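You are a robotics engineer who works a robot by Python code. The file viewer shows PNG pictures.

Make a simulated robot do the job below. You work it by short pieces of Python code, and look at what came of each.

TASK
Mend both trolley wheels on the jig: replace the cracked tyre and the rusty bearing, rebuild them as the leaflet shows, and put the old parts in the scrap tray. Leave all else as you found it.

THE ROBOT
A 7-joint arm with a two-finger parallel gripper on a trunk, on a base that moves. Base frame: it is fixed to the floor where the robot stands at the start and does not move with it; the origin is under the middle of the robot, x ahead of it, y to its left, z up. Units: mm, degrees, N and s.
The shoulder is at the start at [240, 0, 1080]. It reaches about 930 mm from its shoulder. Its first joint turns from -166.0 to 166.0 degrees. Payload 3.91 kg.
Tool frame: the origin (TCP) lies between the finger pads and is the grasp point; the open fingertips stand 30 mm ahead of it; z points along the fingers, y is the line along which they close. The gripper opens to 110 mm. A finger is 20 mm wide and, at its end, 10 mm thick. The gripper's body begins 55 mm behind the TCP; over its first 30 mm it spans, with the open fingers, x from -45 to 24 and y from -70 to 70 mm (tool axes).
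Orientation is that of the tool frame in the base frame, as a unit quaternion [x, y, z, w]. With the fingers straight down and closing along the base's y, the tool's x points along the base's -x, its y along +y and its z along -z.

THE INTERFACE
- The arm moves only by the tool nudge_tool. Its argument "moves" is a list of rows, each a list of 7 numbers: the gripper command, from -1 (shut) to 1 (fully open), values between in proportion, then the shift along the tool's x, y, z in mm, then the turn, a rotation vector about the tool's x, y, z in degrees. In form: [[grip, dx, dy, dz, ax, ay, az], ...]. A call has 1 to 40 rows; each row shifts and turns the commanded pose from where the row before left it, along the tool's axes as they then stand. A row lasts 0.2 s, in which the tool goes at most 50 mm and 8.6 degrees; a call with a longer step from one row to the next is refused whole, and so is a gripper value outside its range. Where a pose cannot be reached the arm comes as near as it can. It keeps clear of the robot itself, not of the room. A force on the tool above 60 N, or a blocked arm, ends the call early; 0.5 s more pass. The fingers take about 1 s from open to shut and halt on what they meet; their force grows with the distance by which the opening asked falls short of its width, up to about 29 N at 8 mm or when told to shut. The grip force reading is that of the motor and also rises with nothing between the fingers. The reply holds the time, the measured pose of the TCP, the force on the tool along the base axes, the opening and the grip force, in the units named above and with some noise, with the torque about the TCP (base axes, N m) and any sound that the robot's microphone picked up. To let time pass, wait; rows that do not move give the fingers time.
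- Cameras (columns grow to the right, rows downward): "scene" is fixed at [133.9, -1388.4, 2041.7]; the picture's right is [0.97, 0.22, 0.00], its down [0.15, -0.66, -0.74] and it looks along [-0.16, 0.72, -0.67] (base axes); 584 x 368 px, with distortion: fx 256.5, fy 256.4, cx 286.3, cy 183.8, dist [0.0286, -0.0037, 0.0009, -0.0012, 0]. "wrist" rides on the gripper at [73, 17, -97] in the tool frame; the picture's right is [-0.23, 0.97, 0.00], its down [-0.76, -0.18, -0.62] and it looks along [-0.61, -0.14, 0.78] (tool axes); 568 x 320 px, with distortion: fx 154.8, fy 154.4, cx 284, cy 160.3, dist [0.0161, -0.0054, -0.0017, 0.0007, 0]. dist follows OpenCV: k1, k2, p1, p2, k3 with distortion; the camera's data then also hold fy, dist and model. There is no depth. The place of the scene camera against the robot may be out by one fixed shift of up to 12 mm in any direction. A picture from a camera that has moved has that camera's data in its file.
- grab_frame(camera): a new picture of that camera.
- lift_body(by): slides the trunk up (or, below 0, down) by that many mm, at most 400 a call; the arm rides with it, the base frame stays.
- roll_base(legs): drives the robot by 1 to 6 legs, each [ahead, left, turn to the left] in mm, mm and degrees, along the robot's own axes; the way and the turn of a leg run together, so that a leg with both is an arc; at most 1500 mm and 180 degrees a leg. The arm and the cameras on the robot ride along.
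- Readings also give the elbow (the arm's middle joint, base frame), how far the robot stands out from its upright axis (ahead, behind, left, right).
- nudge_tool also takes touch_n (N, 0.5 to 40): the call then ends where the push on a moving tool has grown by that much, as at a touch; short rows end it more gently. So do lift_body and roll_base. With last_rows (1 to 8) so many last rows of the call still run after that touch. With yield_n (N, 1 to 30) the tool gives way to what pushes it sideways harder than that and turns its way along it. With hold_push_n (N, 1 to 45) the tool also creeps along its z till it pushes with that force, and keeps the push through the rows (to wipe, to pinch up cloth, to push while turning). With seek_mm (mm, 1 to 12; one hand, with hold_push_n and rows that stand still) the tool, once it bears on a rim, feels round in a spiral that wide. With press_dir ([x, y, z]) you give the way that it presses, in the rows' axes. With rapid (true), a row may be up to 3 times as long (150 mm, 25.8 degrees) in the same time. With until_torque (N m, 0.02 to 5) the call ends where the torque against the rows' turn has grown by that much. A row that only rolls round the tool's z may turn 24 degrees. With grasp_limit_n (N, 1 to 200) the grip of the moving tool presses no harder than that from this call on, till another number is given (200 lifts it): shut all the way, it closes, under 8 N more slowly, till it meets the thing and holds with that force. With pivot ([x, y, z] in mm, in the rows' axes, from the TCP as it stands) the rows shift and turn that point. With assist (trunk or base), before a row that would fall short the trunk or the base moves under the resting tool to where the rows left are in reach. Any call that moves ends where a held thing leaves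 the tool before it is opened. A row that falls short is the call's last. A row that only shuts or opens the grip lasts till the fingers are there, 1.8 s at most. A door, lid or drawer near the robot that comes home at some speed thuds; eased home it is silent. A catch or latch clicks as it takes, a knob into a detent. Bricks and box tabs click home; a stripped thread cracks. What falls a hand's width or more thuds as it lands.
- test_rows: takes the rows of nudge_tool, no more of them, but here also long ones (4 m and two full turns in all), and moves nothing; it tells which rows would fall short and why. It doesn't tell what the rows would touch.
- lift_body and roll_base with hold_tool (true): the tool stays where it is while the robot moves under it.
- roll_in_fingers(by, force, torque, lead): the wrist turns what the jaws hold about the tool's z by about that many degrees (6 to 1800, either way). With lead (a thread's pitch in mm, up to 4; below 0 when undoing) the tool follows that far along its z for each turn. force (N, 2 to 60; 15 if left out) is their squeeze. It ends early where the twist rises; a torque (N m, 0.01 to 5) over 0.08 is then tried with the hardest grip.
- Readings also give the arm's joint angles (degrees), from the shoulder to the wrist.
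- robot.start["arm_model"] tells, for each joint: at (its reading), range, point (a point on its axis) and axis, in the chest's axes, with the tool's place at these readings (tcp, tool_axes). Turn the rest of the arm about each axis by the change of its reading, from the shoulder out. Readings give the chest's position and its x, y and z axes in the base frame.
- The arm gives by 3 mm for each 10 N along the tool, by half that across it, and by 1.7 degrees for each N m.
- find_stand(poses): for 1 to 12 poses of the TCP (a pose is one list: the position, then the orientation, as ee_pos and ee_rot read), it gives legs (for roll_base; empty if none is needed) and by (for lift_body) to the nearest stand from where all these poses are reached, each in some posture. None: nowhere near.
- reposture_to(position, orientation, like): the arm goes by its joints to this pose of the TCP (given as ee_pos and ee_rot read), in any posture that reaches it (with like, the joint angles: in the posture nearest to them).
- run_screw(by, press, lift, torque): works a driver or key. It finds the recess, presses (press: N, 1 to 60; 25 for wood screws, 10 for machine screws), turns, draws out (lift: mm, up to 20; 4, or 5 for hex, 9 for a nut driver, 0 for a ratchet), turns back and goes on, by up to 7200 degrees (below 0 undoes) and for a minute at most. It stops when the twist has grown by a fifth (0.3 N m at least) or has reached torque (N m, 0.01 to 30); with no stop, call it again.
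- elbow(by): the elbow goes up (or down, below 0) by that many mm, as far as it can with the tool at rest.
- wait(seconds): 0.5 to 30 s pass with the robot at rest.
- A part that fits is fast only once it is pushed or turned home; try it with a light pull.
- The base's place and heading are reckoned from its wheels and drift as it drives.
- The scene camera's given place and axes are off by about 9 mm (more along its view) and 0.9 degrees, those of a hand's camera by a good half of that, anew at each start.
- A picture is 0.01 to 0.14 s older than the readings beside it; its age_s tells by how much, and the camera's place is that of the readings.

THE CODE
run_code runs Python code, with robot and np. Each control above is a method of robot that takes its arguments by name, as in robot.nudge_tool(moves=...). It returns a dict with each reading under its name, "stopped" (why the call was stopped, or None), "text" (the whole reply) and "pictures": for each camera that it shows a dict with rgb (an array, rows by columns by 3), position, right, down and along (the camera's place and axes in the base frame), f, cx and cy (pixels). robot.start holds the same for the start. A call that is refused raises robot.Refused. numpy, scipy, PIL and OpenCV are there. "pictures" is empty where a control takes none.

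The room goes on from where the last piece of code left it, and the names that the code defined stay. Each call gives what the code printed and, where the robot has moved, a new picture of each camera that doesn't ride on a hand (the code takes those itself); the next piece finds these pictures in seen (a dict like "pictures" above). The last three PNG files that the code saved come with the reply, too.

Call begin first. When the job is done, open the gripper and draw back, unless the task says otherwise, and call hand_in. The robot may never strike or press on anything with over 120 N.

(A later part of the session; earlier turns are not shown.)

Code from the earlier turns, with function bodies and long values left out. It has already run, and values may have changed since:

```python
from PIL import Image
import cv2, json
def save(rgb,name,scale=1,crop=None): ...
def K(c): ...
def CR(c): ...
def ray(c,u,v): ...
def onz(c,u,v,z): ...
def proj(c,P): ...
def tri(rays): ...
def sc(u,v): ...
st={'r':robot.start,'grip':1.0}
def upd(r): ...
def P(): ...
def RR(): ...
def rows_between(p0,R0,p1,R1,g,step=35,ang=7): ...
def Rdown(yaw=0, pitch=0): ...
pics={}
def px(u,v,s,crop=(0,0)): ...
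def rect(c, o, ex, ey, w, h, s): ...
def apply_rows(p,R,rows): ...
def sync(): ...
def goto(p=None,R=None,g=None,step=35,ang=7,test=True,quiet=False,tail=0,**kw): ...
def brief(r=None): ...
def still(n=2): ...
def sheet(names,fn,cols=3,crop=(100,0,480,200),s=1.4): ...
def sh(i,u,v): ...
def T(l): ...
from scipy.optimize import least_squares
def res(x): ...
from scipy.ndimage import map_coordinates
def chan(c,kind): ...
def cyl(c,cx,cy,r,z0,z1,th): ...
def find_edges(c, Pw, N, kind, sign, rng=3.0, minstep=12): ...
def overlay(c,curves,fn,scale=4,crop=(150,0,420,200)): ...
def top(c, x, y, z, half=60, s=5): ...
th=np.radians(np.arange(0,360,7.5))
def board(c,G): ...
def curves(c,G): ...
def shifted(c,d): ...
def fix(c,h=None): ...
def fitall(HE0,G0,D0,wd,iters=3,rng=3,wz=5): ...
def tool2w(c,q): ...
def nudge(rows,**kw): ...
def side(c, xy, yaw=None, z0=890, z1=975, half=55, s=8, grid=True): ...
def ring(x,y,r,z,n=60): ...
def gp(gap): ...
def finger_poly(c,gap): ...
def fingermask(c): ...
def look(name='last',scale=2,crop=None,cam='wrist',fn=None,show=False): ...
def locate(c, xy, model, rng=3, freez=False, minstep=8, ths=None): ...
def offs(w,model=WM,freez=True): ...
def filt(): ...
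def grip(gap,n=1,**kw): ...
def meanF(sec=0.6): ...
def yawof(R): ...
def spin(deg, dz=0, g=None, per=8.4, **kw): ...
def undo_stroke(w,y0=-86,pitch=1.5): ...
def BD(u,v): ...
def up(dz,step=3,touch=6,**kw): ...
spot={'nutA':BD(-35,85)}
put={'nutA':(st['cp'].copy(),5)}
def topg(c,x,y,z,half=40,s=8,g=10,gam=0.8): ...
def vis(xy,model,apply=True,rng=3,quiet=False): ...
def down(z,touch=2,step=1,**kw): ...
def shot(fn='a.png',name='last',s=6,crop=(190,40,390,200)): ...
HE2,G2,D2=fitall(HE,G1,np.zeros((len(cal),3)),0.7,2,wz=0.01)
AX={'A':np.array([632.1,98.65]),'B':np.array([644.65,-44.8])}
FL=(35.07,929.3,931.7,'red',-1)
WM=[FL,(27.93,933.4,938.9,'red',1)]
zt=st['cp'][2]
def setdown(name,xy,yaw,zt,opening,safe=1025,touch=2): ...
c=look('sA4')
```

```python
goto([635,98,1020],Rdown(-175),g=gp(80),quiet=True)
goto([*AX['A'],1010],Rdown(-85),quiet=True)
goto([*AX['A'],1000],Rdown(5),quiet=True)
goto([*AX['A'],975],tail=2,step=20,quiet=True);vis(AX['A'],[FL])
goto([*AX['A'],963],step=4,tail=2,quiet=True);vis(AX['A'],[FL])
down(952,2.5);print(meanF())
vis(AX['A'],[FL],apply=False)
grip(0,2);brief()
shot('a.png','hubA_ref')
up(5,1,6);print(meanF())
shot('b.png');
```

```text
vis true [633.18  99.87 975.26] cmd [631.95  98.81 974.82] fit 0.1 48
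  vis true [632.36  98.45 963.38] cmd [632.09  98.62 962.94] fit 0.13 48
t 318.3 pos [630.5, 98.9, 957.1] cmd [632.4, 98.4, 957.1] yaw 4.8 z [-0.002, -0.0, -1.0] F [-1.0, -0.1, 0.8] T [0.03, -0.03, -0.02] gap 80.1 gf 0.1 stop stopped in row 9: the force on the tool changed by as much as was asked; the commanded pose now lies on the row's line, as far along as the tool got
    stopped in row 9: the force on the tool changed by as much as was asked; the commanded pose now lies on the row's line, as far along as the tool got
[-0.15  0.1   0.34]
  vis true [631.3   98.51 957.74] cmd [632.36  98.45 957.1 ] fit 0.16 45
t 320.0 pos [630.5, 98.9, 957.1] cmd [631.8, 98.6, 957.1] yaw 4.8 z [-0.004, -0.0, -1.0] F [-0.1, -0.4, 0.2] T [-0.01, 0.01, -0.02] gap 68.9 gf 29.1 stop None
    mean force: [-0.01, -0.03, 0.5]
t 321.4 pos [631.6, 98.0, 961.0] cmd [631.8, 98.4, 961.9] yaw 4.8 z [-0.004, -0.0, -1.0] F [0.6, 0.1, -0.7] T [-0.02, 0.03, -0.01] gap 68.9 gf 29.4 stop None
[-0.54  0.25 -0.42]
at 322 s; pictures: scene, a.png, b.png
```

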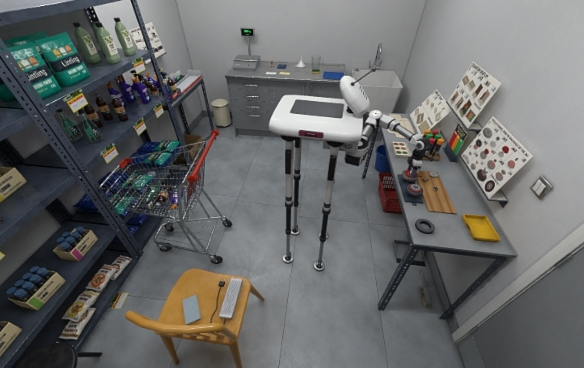

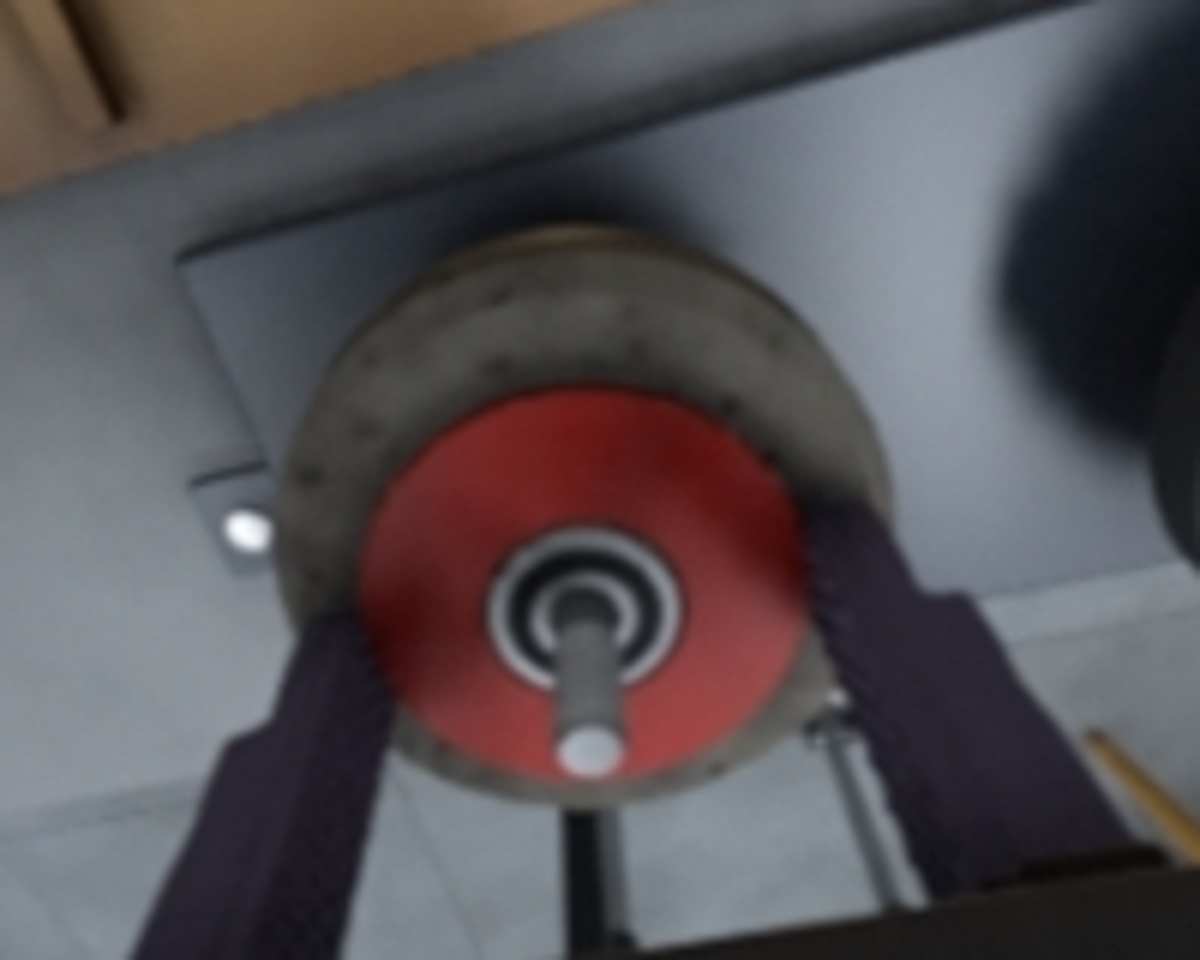

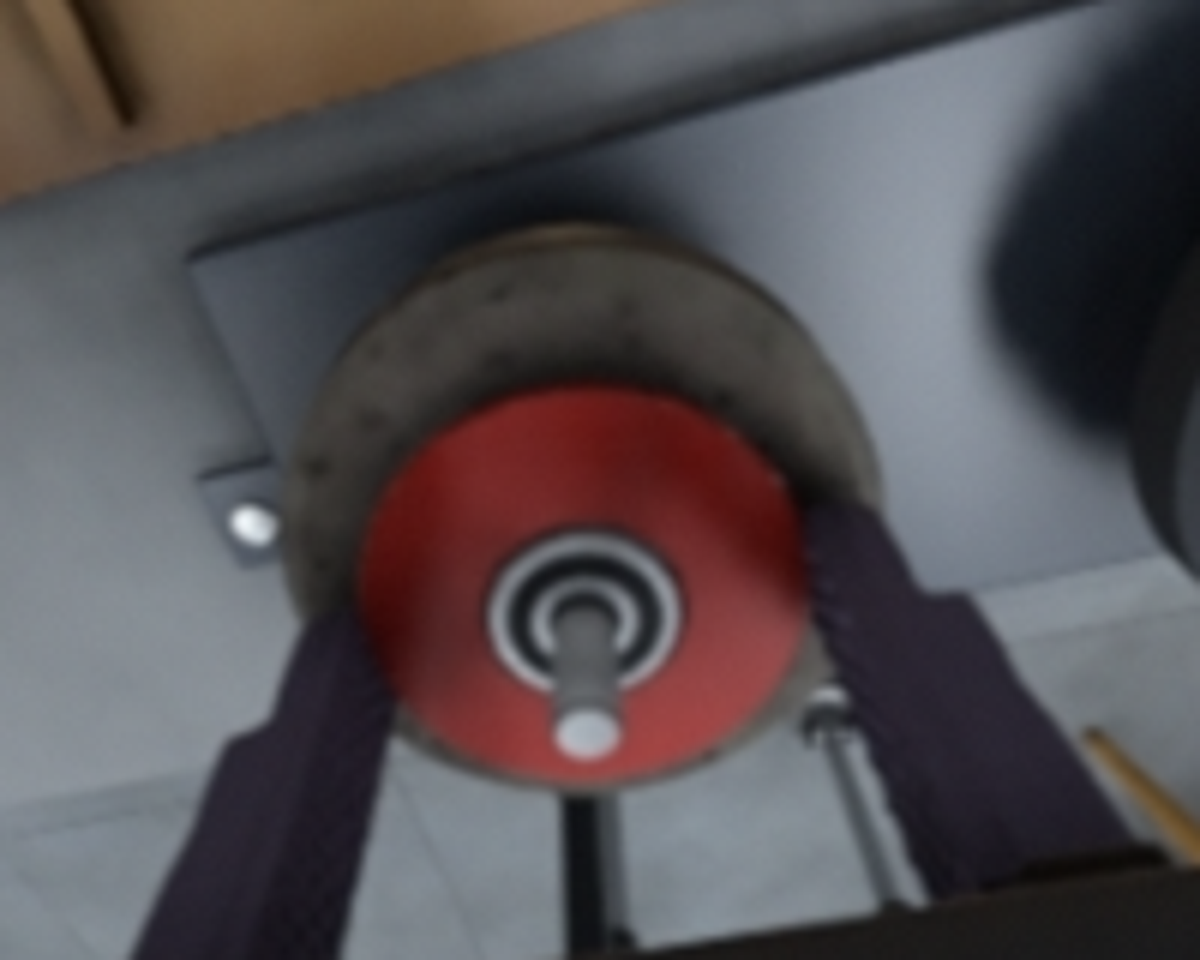

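```python
r=up(60,2,6)
shot('a.png','hubA_held')
if not r['stopped']:
    c=setdown('hubA',BD(42,82),5,911,82,safe=1035)
    save(c['rgb'],'b.png',4,(130,0,450,200))
    goto([*AX['A'],1020],Rdown(5),g=1,quiet=True)
    goto([*AX['A'],985],tail=2);shot('c.png','A_open')
```

```text
t 328.5 pos [631.1, 98.0, 1020.5] cmd [631.7, 98.4, 1021.6] yaw 4.8 z [-0.004, -0.0, -1.0] F [-0.8, -0.3, -0.5] T [-0.01, 0.0, -0.01] gap 68.9 gf 29.1 stop None
t 335.3 pos [822.1, 126.0, 909.1] cmd [821.6, 125.5, 909.1] yaw 4.7 z [0.002, 0.002, -1.0] F [-1.4, -0.7, 0.5] T [0.01, -0.02, -0.04] gap 68.9 gf 29.0 stop stopped in row 11: the force on the tool changed by as much as was asked; the commanded pose now lies on the row's line, as far along as the tool got
    stopped in row 11: the force on the tool changed by as much as was asked; the commanded pose now lies on the row's line, as far along as the tool got
t 341.0 pos [632.5, 98.4, 983.1] cmd [632.2, 98.6, 984.7] yaw 5.3 z [0.0, 0.0, -1.0] F [-1.1, -0.1, -1.4] T [0.0, 0.01, -0.01] gap 110.1 gf 0.0 stop None
    mean force: [0.44, 0.2, -0.8]
at 341 s; pictures: scene, a.png, b.png, c.png
```

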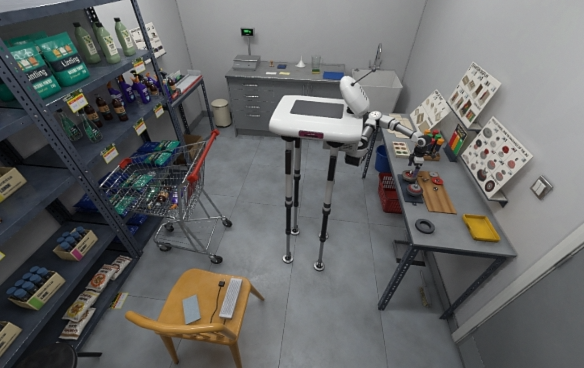

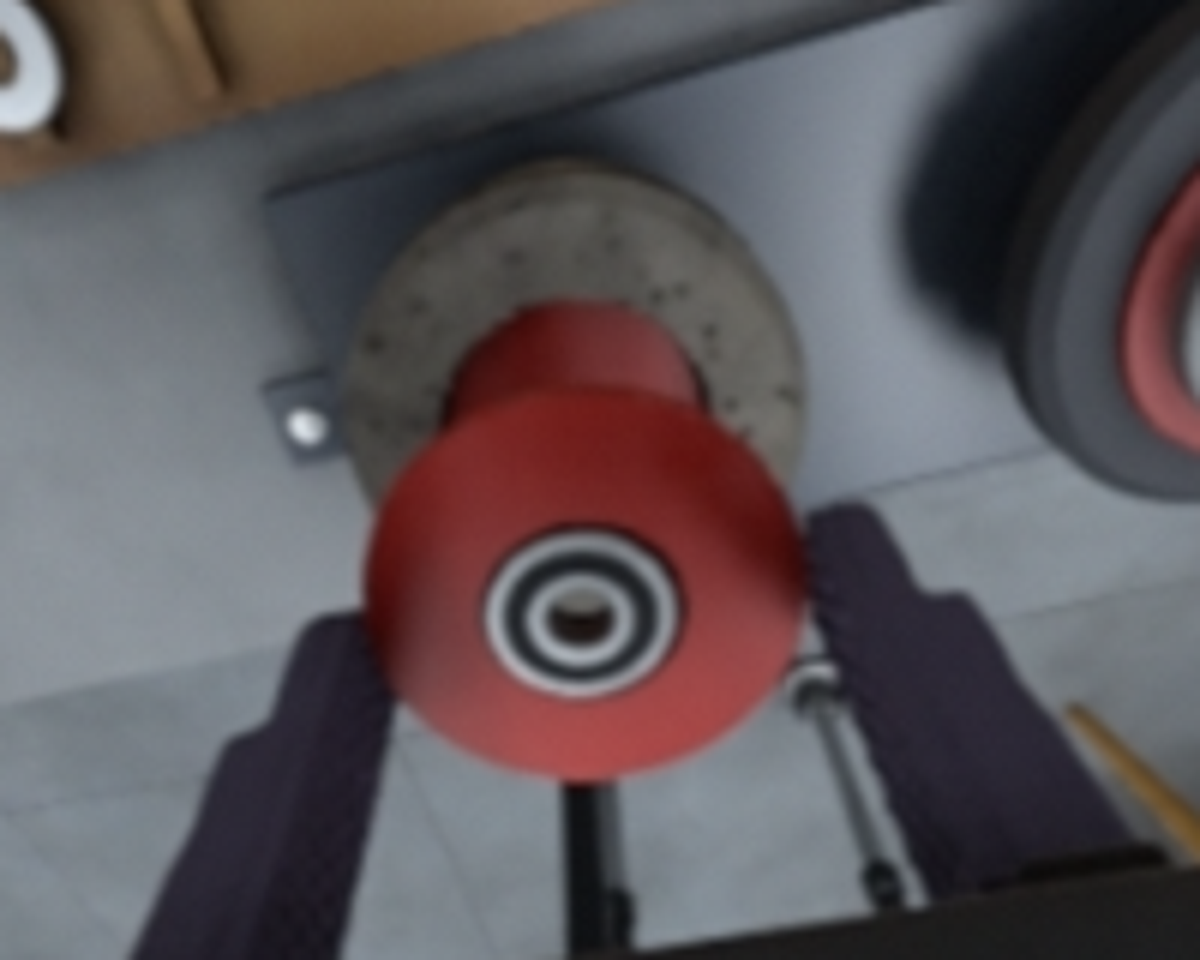

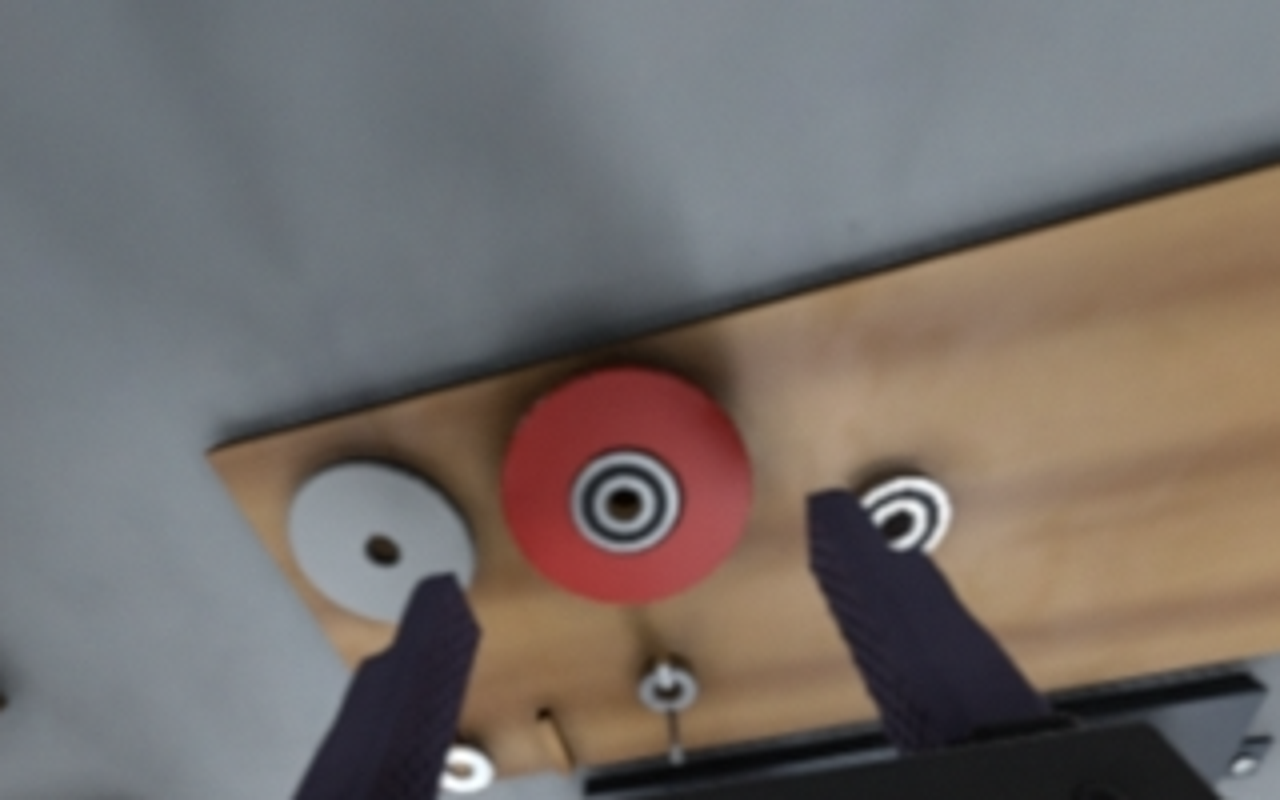

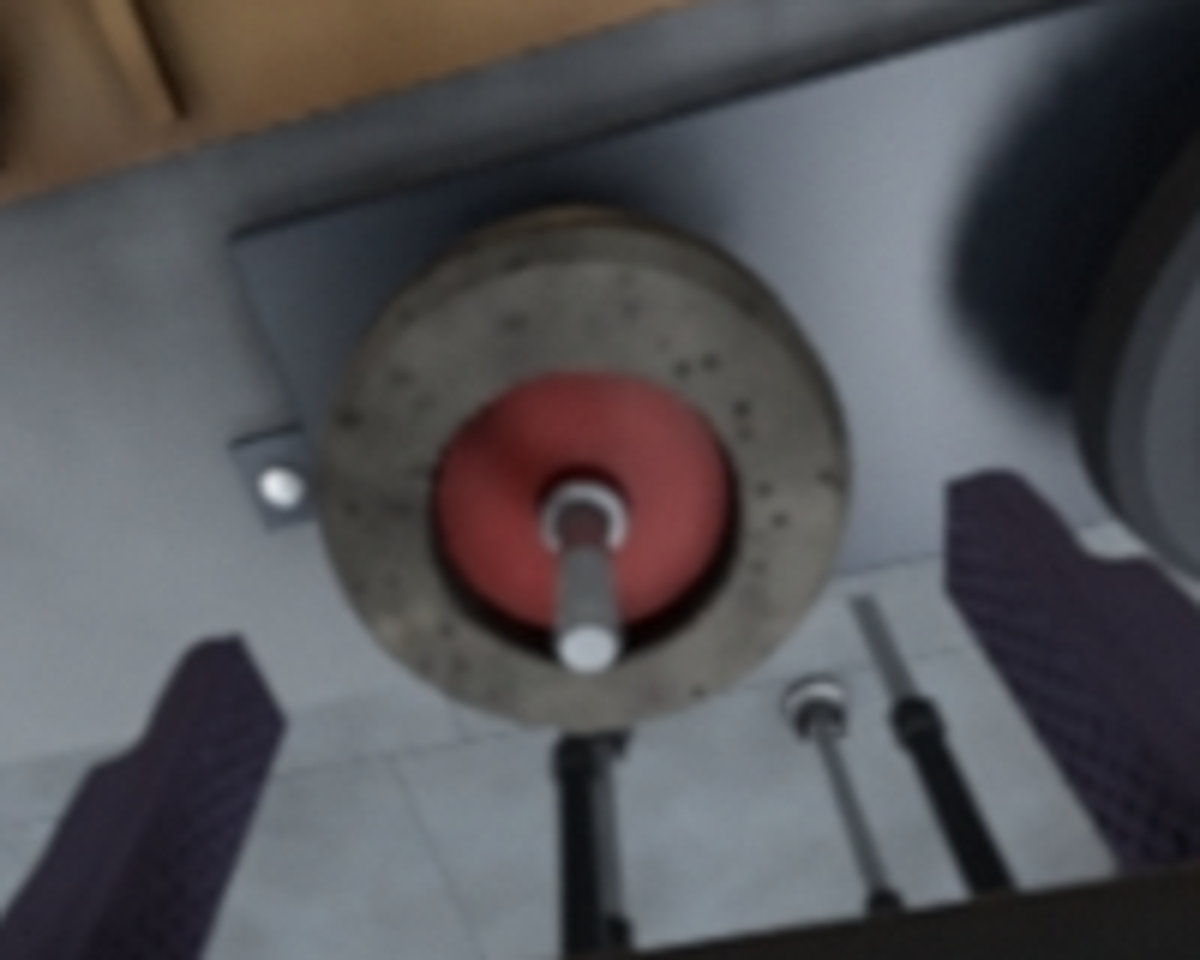

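```python
def bigtop(c,z=863):
    im=rect(c,[1150,480,z],[0,-1,0],[-1,0,0],950,620,0.9);im=np.ascontiguousarray(im)
    for x in range(600,1150,100):
        for y in range(-400,480,100):
            cv2.circle(im,(int((480-y)*.9),int((1150-x)*.9)),2,(0,255,0),-1)
            if x==600: cv2.putText(im,str(y),(int((480-y)*.9),int((1150-x)*.9)+14),0,0.4,(255,255,0),1)
            if y==400: cv2.putText(im,str(x),(int((480-y)*.9)-40,int((1150-x)*.9)),0,0.4,(255,255,0),1)
    return im
ims=[bigtop(fix(pics[n])) for n in ('w1','w2','c10','l5')]
Image.fromarray(np.vstack([np.hstack(ims[:2]),np.hstack(ims[2:])])).save('a.png')
```

```text
at 341 s; pictures: a.png
```

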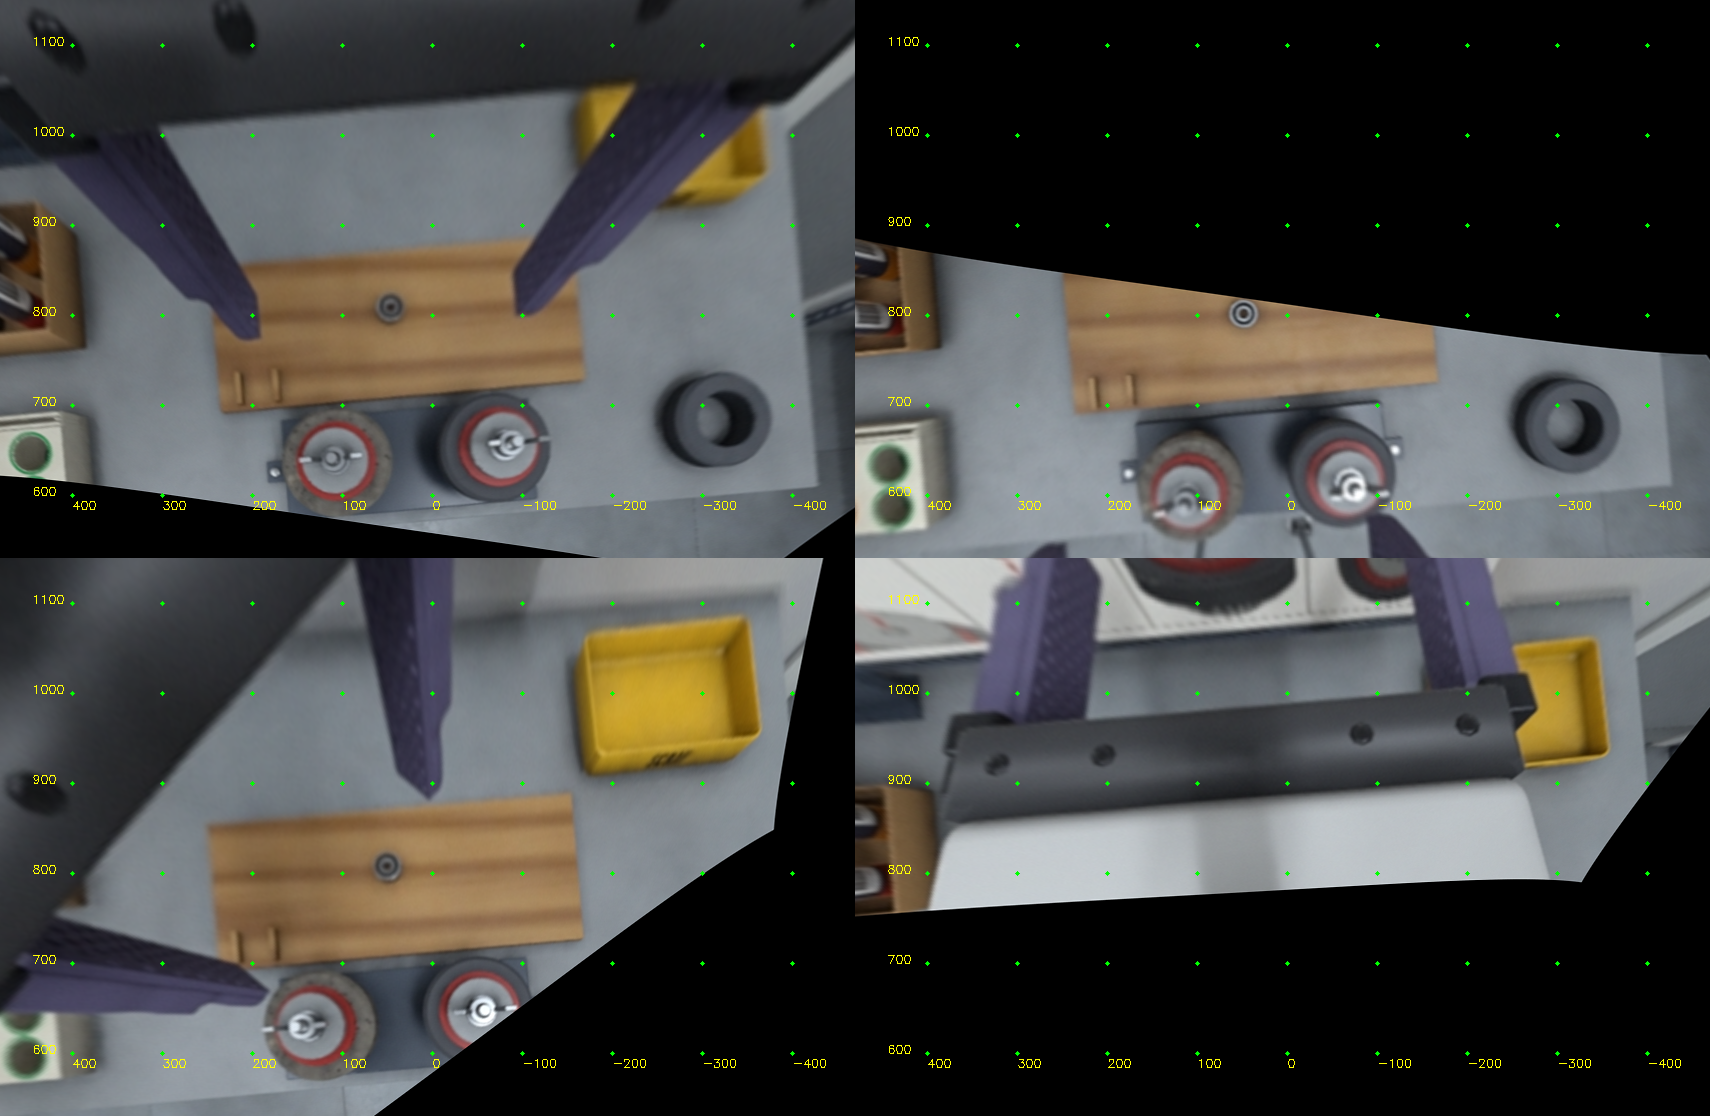

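```python
goto([*AX['A'],965],step=10,tail=1,quiet=True)
r=down(936.5,4,2.5)
c=shot('a.png')
if not r['stopped']:
    grip(0,2);brief()
    look('tyreA_ref')
    up(16,2,6);print(meanF())
    shot('b.png')
```

```text
t 344.8 pos [631.3, 96.7, 937.3] cmd [632.1, 98.4, 936.6] yaw 5.3 z [0.0, 0.0, -1.0] F [0.0, -0.4, -0.8] T [0.02, -0.01, 0.02] gap 110.1 gf 0.1 stop None
t 346.0 pos [631.3, 96.8, 937.4] cmd [632.1, 98.4, 936.6] yaw 5.3 z [0.002, 0.002, -1.0] F [0.1, -0.4, -0.5] T [0.03, 0.0, 0.02] gap 99.1 gf 29.1 stop None
    mean force: [0.32, 0.22, 0.27]
t 347.9 pos [633.6, 97.6, 952.0] cmd [632.3, 98.3, 952.5] yaw 5.3 z [0.002, 0.002, -1.0] F [-0.7, 0.6, -1.0] T [0.02, -0.03, 0.01] gap 99.1 gf 29.0 stop None
[-0.04  0.17 -1.18]
at 349 s; pictures: scene, a.png, b.png
```

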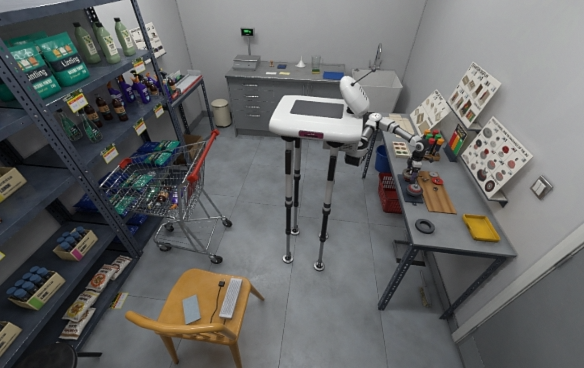

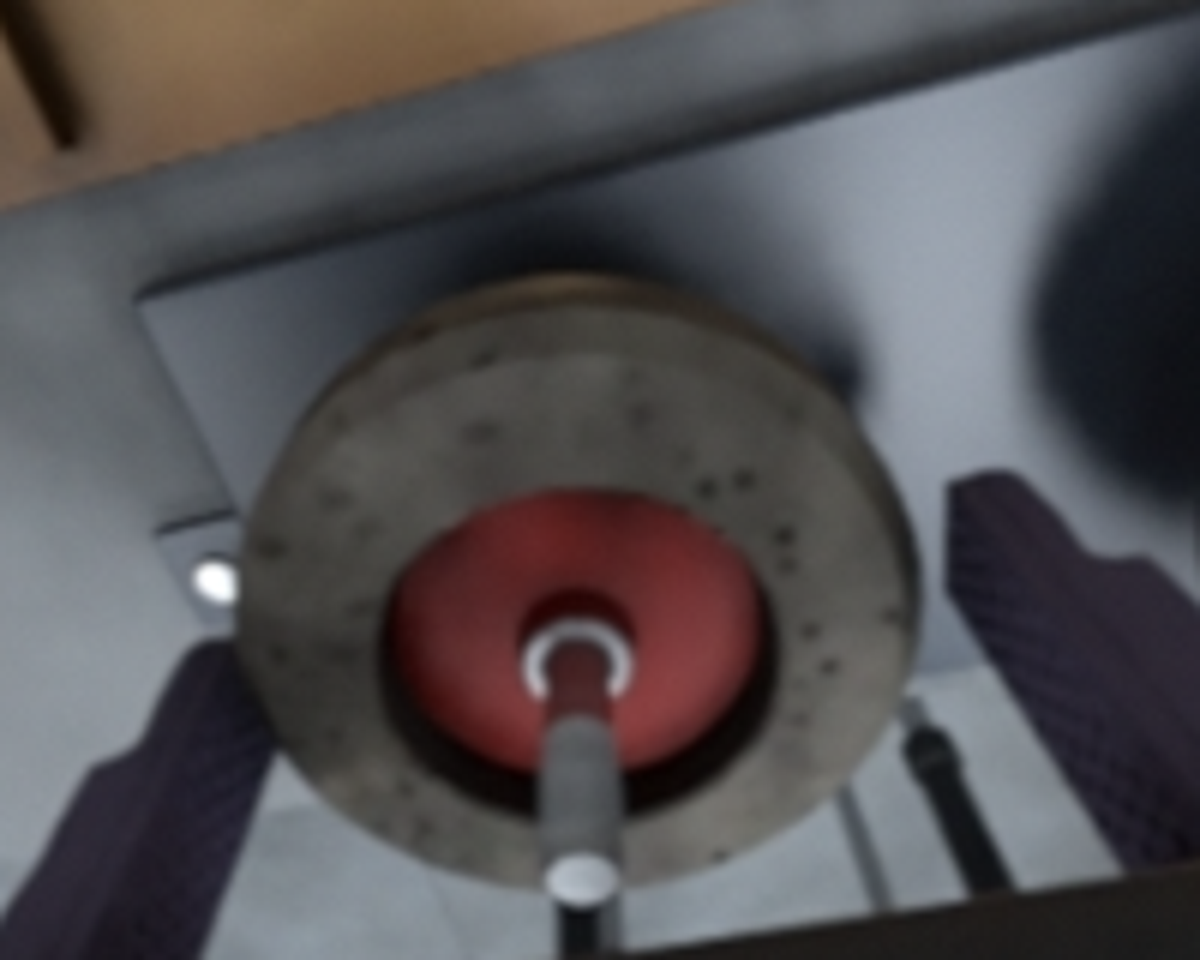

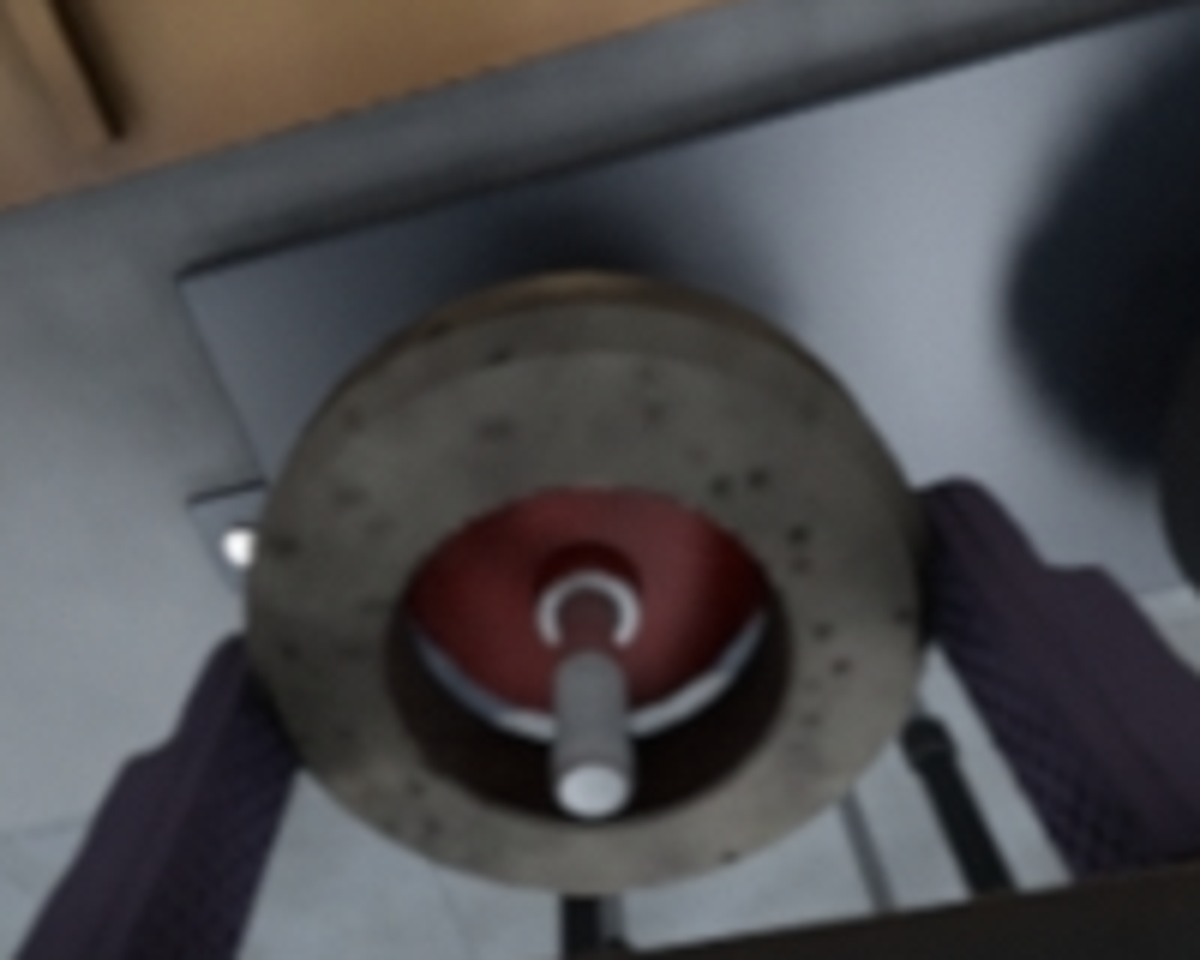

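```python
goto([*AX['A'],1025],step=10,quiet=True)
c=setdown('oldtyre',(815,-265),5,894,110,safe=1025)
save(c['rgb'],'a.png',3,(100,0,500,220))
goto([678,-296,1010],Rdown(5),quiet=True)
goto([678,-296,960],tail=2)
c=look('nt1');Image.fromarray(topg(c,678,-296,886,70,6,10)).save('b.png');print(st['r']['joint angles'])
```

```text
t 358.8 pos [816.2, -265.5, 893.7] cmd [815.0, -265.1, 893.7] yaw 5.3 z [0.002, 0.002, -1.0] F [-0.5, 0.2, 0.2] T [0.05, -0.02, 0.0] gap 99.1 gf 28.9 stop stopped in row 10: the force on the tool changed by as much as was asked; the commanded pose now lies on the row's line, as far along as the tool got
    stopped in row 10: the force on the tool changed by as much as was asked; the commanded pose now lies on the row's line, as far along as the tool got
t 364.2 pos [676.7, -296.4, 960.9] cmd [677.8, -296.1, 960.1] yaw 4.9 z [0.004, 0.002, -1.0] F [0.4, 0.4, 0.5] T [-0.03, 0.01, 0.02] gap 110.1 gf 0.0 stop None
    mean force: [0.23, -0.14, 0.04]
[-14.4, 107.4, 93.3, 95.9, 73.1, 85.2, -85.2]
at 364 s; pictures: scene, a.png, b.png
```

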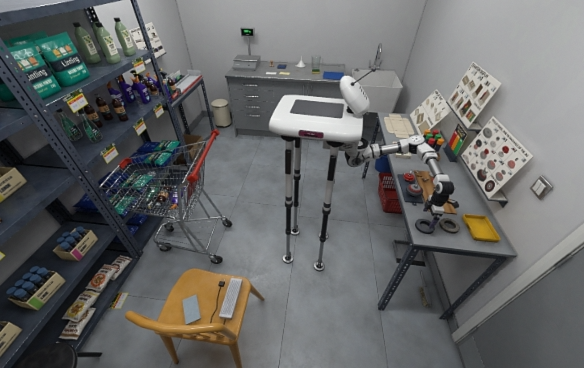

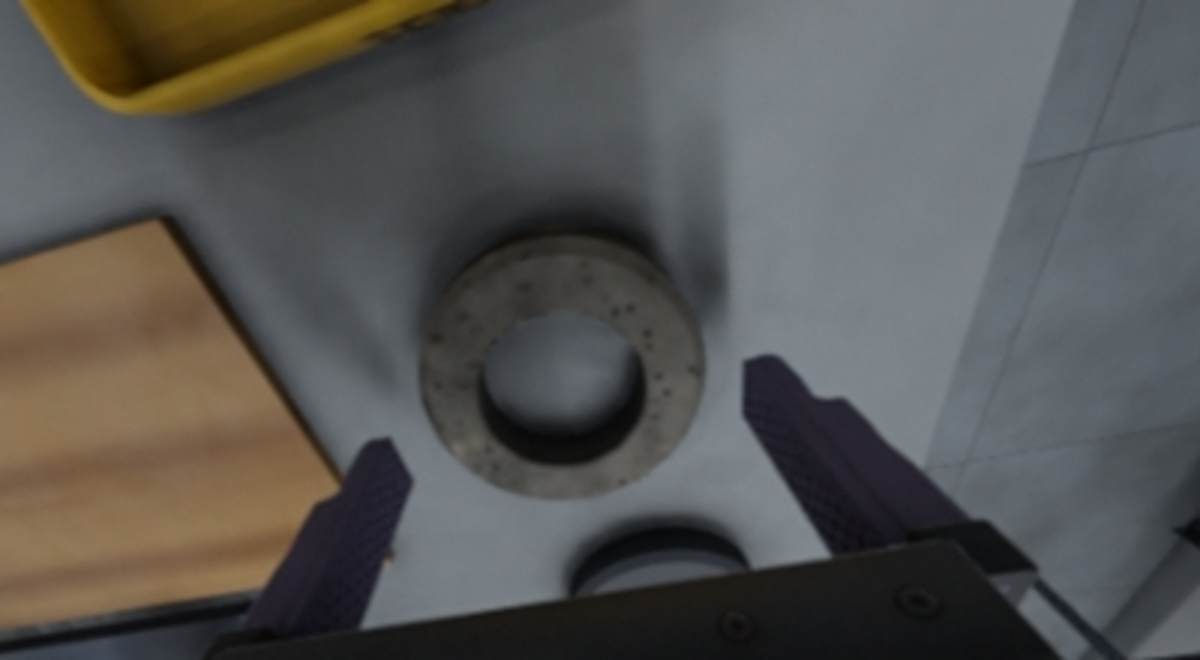

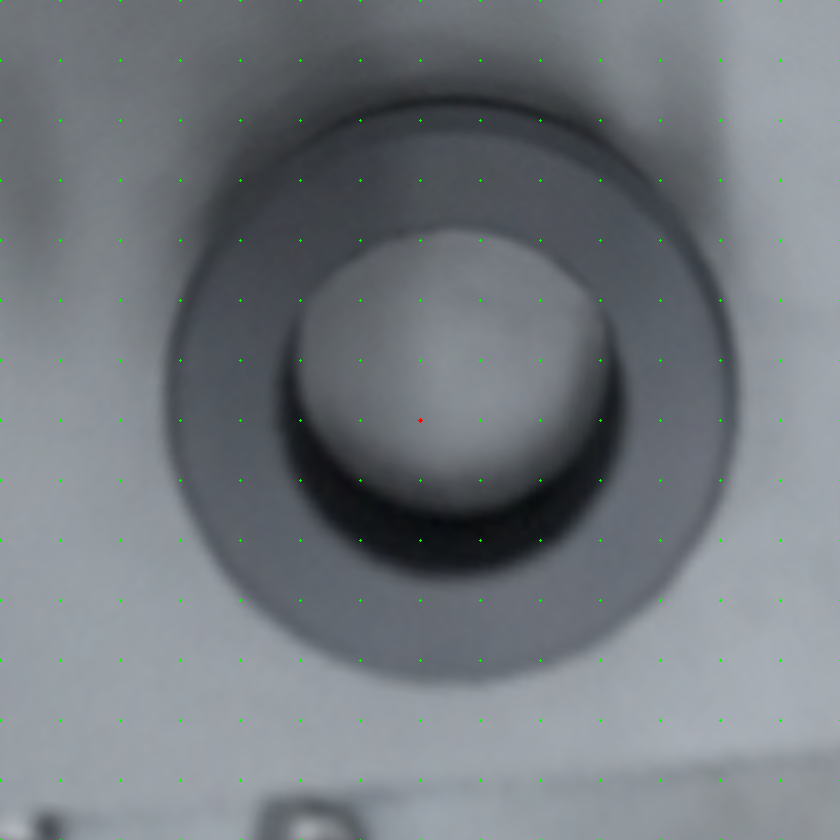

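```python
def find_edges(c,Pw,N,kind,sign,rng=3.0,minstep=12):
    uv=proj(c,Pw);t=np.cross([0,0,1],N);tv=proj(c,Pw+0.2*t)-uv;nv=proj(c,Pw+0.2*N)-uv
    tv/=np.linalg.norm(tv,axis=1)[:,None];n=np.c_[tv[:,1],-tv[:,0]];n*=np.sign((n*nv).sum(1))[:,None]
    s=np.arange(-rng-1,rng+1.01,0.25);I=chan(c,kind);fm=fingermask(c)
    Q=uv[:,None]+s[None,:,None]*n[:,None]
    pr=map_coordinates(I,[Q[...,1],Q[...,0]],order=3,mode='nearest')
    g=(pr[:,4:]-pr[:,:-4]);g=np.abs(g) if sign==0 else sign*g;ss=s[2:-2]
    k=g.argmax(1);ok=(k>0)&(k<len(ss)-1)&(g.max(1)>minstep)
    k=np.clip(k,1,len(ss)-2);i=np.arange(len(k));a,b,d=g[i,k-1],g[i,k],g[i,k+1]
    off=ss[k]+0.25*0.5*(a-d)/np.minimum(a-2*b+d,-1e-6)
    e=uv+off[:,None]*n
    q=(Pw-np.array(c['position']))@CR(c)
    ok&=(e[:,0]>4)&(e[:,0]<563)&(e[:,1]>4)&(e[:,1]<315)&(q[:,2]>0.35*np.linalg.norm(q,axis=1))
    ok&=~fm[np.clip(e[:,1].round().astype(int),0,319),np.clip(e[:,0].round().astype(int),0,567)]
    return e,n,ok
def toolcam(c):
    # the same picture, with the tool put exactly at the origin, fingers down, yaw 0
    d=dict(c);Rt=Rdown(0);Q=Rt*c['TR'].inv()
    d['position']=Q.apply(np.array(c['position'])-c['TP']);d['right'],d['down'],d['along']=(Q.as_matrix()@CR(c)).T;d['TP']=np.zeros(3);d['TR']=Rt
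    return d
def inhand(c,model,xy0=(0,0),freez=False,minstep=6,rng=3):
    t=toolcam(c);x,e,n=locate(t,np.array(xy0,float),model,rng=rng,freez=freez,minstep=minstep)
    return x,e,n
def handview(c,z,half=30,s=10,circles=(),xy=(0,0)):
    im=topg(toolcam(c),0,0,z,half,s,5)
    for r_ in circles: cv2.circle(im,(int(round((half-xy[1])*s)),int(round((half-xy[0])*s))),int(round(r_*s)),(255,255,0),1)
    return im
nt=np.array([680.9,-301.4])
goto([*nt,922],step=15,tail=1,quiet=True)
r=down(894,4,2.5)
assert not r['stopped']
grip(0,2);brief()
goto([*nt,940],step=10,tail=2);c=look('nt_held')
TY=[(29.1,-8.7,-8.7,'lum',0)]
print(inhand(c,TY,freez=True),inhand(c,TY));print('old',inhand(fix(pics['tyreA_ref']),[(29.1,-9.2,-9.2,'lum',0)],freez=True))
Image.fromarray(np.hstack([handview(c,-8.7,55,7,[29.1]),handview(fix(pics['tyreA_ref']),-9.2,55,7,[29.1])])).save('a.png')
```

```text
t 367.9 pos [680.7, -299.9, 893.2] cmd [680.9, -301.4, 893.9] yaw 4.8 z [0.006, 0.0, -1.0] F [0.8, -0.4, 0.6] T [0.02, 0.0, -0.03] gap 110.1 gf 0.1 stop None
t 369.1 pos [680.8, -299.9, 893.2] cmd [680.9, -301.4, 893.9] yaw 4.8 z [0.004, 0.0, -1.0] F [0.4, 0.5, 1.2] T [-0.06, 0.08, 0.0] gap 97.9 gf 29.0 stop None
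    mean force: [0.16, -0.05, 0.18]
t 370.6 pos [680.6, -300.9, 938.6] cmd [680.9, -301.3, 939.8] yaw 4.8 z [0.004, 0.002, -1.0] F [0.0, 0.4, -1.5] T [-0.03, 0.02, -0.03] gap 97.9 gf 28.8 stop None
    mean force: [0.05, 0.07, -1.06]
(array([-1.56, -0.24,  0.54]), 0.10837188061545205, 45) (array([-1.87, -0.2 ,  0.  ]), 0.1633118886164283, 45)
old (array([ 1.03, -0.13,  0.28]), 0.26693531013943234, 43)
at 371 s; pictures: scene, a.png
```

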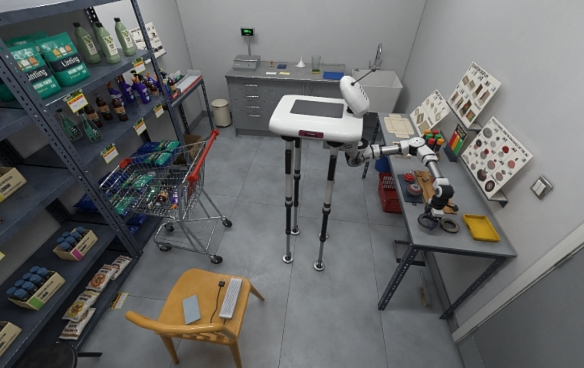

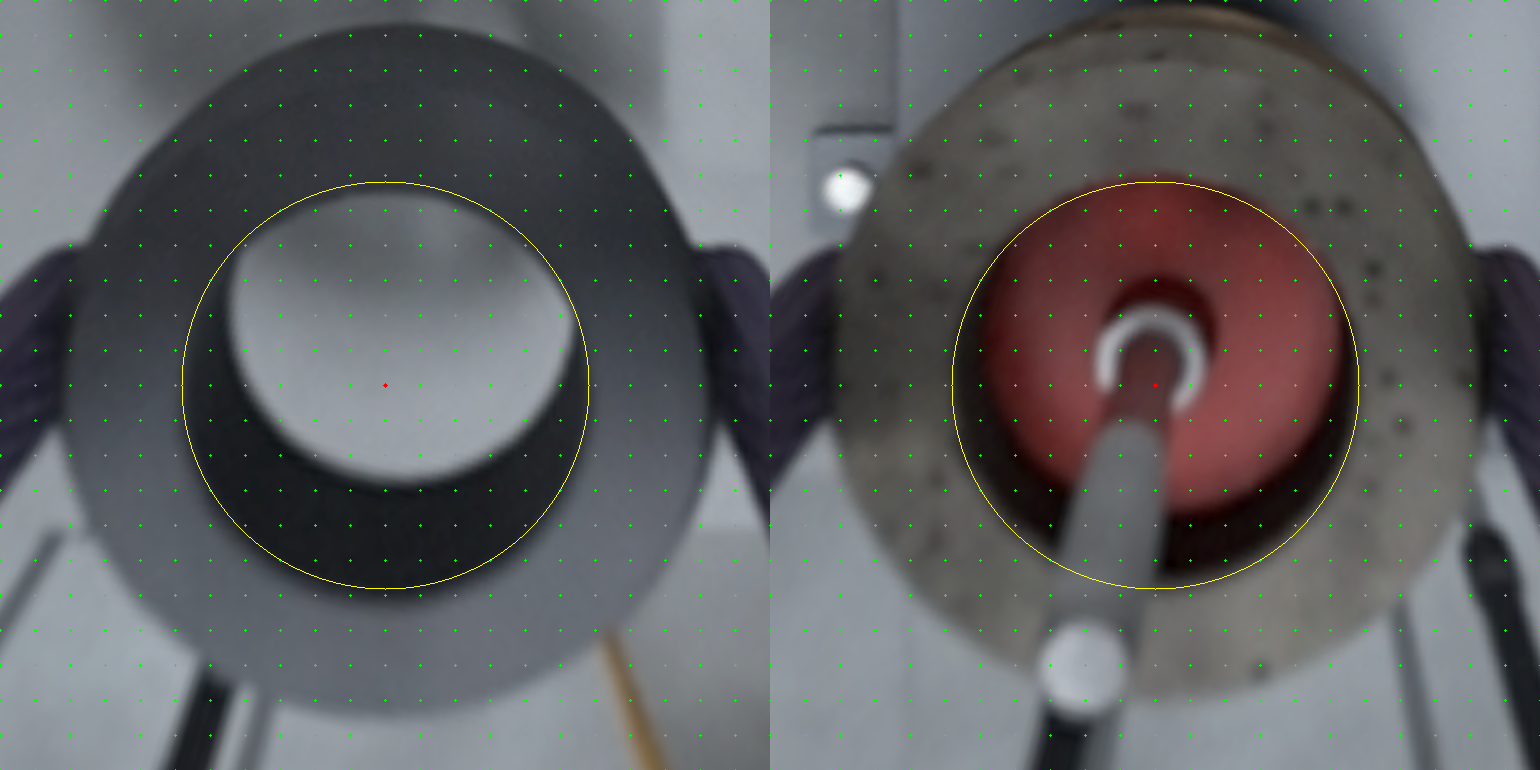

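```python
GB=G2.copy()
def board_d(c):
    cx,cy,yaw,hx,hy,z0,z1=GB[10:17];a=np.radians(yaw);ex=np.array([np.cos(a),np.sin(a)]);ey=np.array([-ex[1],ex[0]])
    Ps=[];Ns=[]
    for n,t,h,l,k in((ex,ey,hx,hy,40),(-ex,ey,hx,hy,60),(ey,ex,hy,hx,24),(-ey,ex,hy,hx,24)):
        p=np.array([cx,cy])+n*h+np.linspace(-l+6,l-6,k)[:,None]*t
        face=((np.array(c['position'])[:2]-p)@n)>0
        Ps.append(np.c_[p,np.where(face,z0,z1)]);Ns.append(np.tile([*n,0],(k,1)))
    return np.vstack(Ps),np.vstack(Ns)
def posefit(c,feats,useboard=True,held=None,wp=0.3,dbg=None):
    # feats: list of (xy,(r,z0,z1,kind,sign)); held: (radius,tool-down depth list) masks the held part
    def cur(cc):
        L=[(*cyl(cc,xy[0],xy[1],m[0],m[1],m[2],th),m[3],m[4]) for xy,m in feats]
        if useboard: L.append((*board_d(cc),'wood',-1))
        return L
    hm=np.zeros((320,568),np.uint8)
    if held:
        Pw=np.vstack([ring(0,0,held[0]+2,z,24) for z in held[1:]])
        cv2.fillConvexPoly(hm,cv2.convexHull(proj(toolcam(c),Pw).round().astype(np.int32)),1)
    d=np.zeros(3)
    for it in range(3):
        cc=shifted(c,d);cc['TP']=c['TP']+d;E=[]
        for Pw,N,k,sg in cur(cc):
            e,n,ok=find_edges(cc,Pw,N,k,sg,2.5 if it==0 else 1.25,8)
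            ok&=hm[np.clip(e[:,1].round().astype(int),0,319),np.clip(e[:,0].round().astype(int),0,567)]==0
            E.append((Pw[ok],e[ok],n[ok]))
        def res(d):
            cc=shifted(c,d);return np.concatenate([((proj(cc,Pw)-e)*n).sum(1) for Pw,e,n in E if len(Pw)]+[d*wp])
        so=least_squares(res,d,loss='soft_l1',f_scale=0.2);d=so.x
    if dbg: overlay(shifted(c,d),[Pw for Pw,e,n in E if len(Pw)],dbg,3,(0,0,568,240))
    return c['TP']+d,float(np.median(np.abs(so.fun))),[len(x[0]) for x in E]
for n,own in (('washA_ref',WM),('washA_held',[FL]),('guardA_ref',[FL]),('guardA_held',[FL]),('axA2',WM),('axA0',WM),('hubA_ref',[FL])):
    c=fix(pics[n]);x,e,k=locate(c,AX['A'],own,freez=True)
    a=posefit(c,[(AX['B'],m) for m in WM]);b=posefit(c,[(AX['B'],m) for m in WM]+[(AX['A'],m) for m in own])
    print(n,'read',c['TP'],'own',c['TP']-np.r_[x[:2]-AX['A'],x[2]],'others',a[0],round(a[1],2),a[2],'all',b[0])
def tgt(w,off,yaw=5):
    a=np.radians(yaw);M=np.array([[np.cos(a),-np.sin(a)],[np.sin(a),np.cos(a)]]);return AX[w]-M@np.array(off[:2])
goto([*nt,1025],step=20,quiet=True)
xy=tgt('A',[-1.5,-0.2])
goto([*xy,1025],Rdown(5),step=25,tail=2)
c=look();print(posefit(c,[(AX['B'],m) for m in WM],held=(50,-8,-32),dbg='a.png'))
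```

```text
washA_ref read [632.05  99.31 970.04] own [633.04  98.86 970.07] others [633.04  98.73 969.88] 0.17 [33, 26, 51] all [633.04  98.81 969.95]
washA_held read [633.44  98.67 999.94] own [633.41  98.76 999.75] others [633.4   98.55 999.9 ] 0.14 [35, 32, 54] all [633.42  98.63 999.96]
guardA_ref read [631.05  99.22 961.98] own [631.62  99.12 960.92] others [632.11  99.43 962.24] 0.14 [33, 25, 49] all [632.1   99.36 962.22]
guardA_held read [631.25 100.09 998.13] own [631.66  99.76 997.44] others [631.77  99.78 997.86] 0.15 [35, 31, 52] all [631.76  99.76 997.85]
axA2 read [632.29  97.67 980.35] own [632.26  98.41 981.26] others [632.19  98.38 980.78] 0.18 [34, 27, 52] all [632.18  98.41 980.87]
axA0 read [630.47  97.4  980.52] own [630.31  96.96 979.93] others [630.48  96.94 979.95] 0.2 [32, 33, 33] all [630.37  96.96 979.95]
hubA_ref read [630.45  98.38 956.64] own [631.3   98.36 957.68] others [630.71  98.53 956.47] 0.18 [32, 23, 47] all [630.73  98.51 956.51]
t 376.0 pos [633.4, 98.7, 1023.7] cmd [633.6, 99.0, 1024.9] yaw 4.8 z [0.004, 0.0, -1.0] F [-1.0, 0.1, -2.2] T [0.02, 0.02, 0.01] gap 97.9 gf 29.0 stop None
    mean force: [0.52, 0.32, -1.49]
(array([ 633.98,   98.38, 1023.84]), 0.14881444760520934, [37, 35, 57])
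at 376 s; pictures: scene, a.png
```

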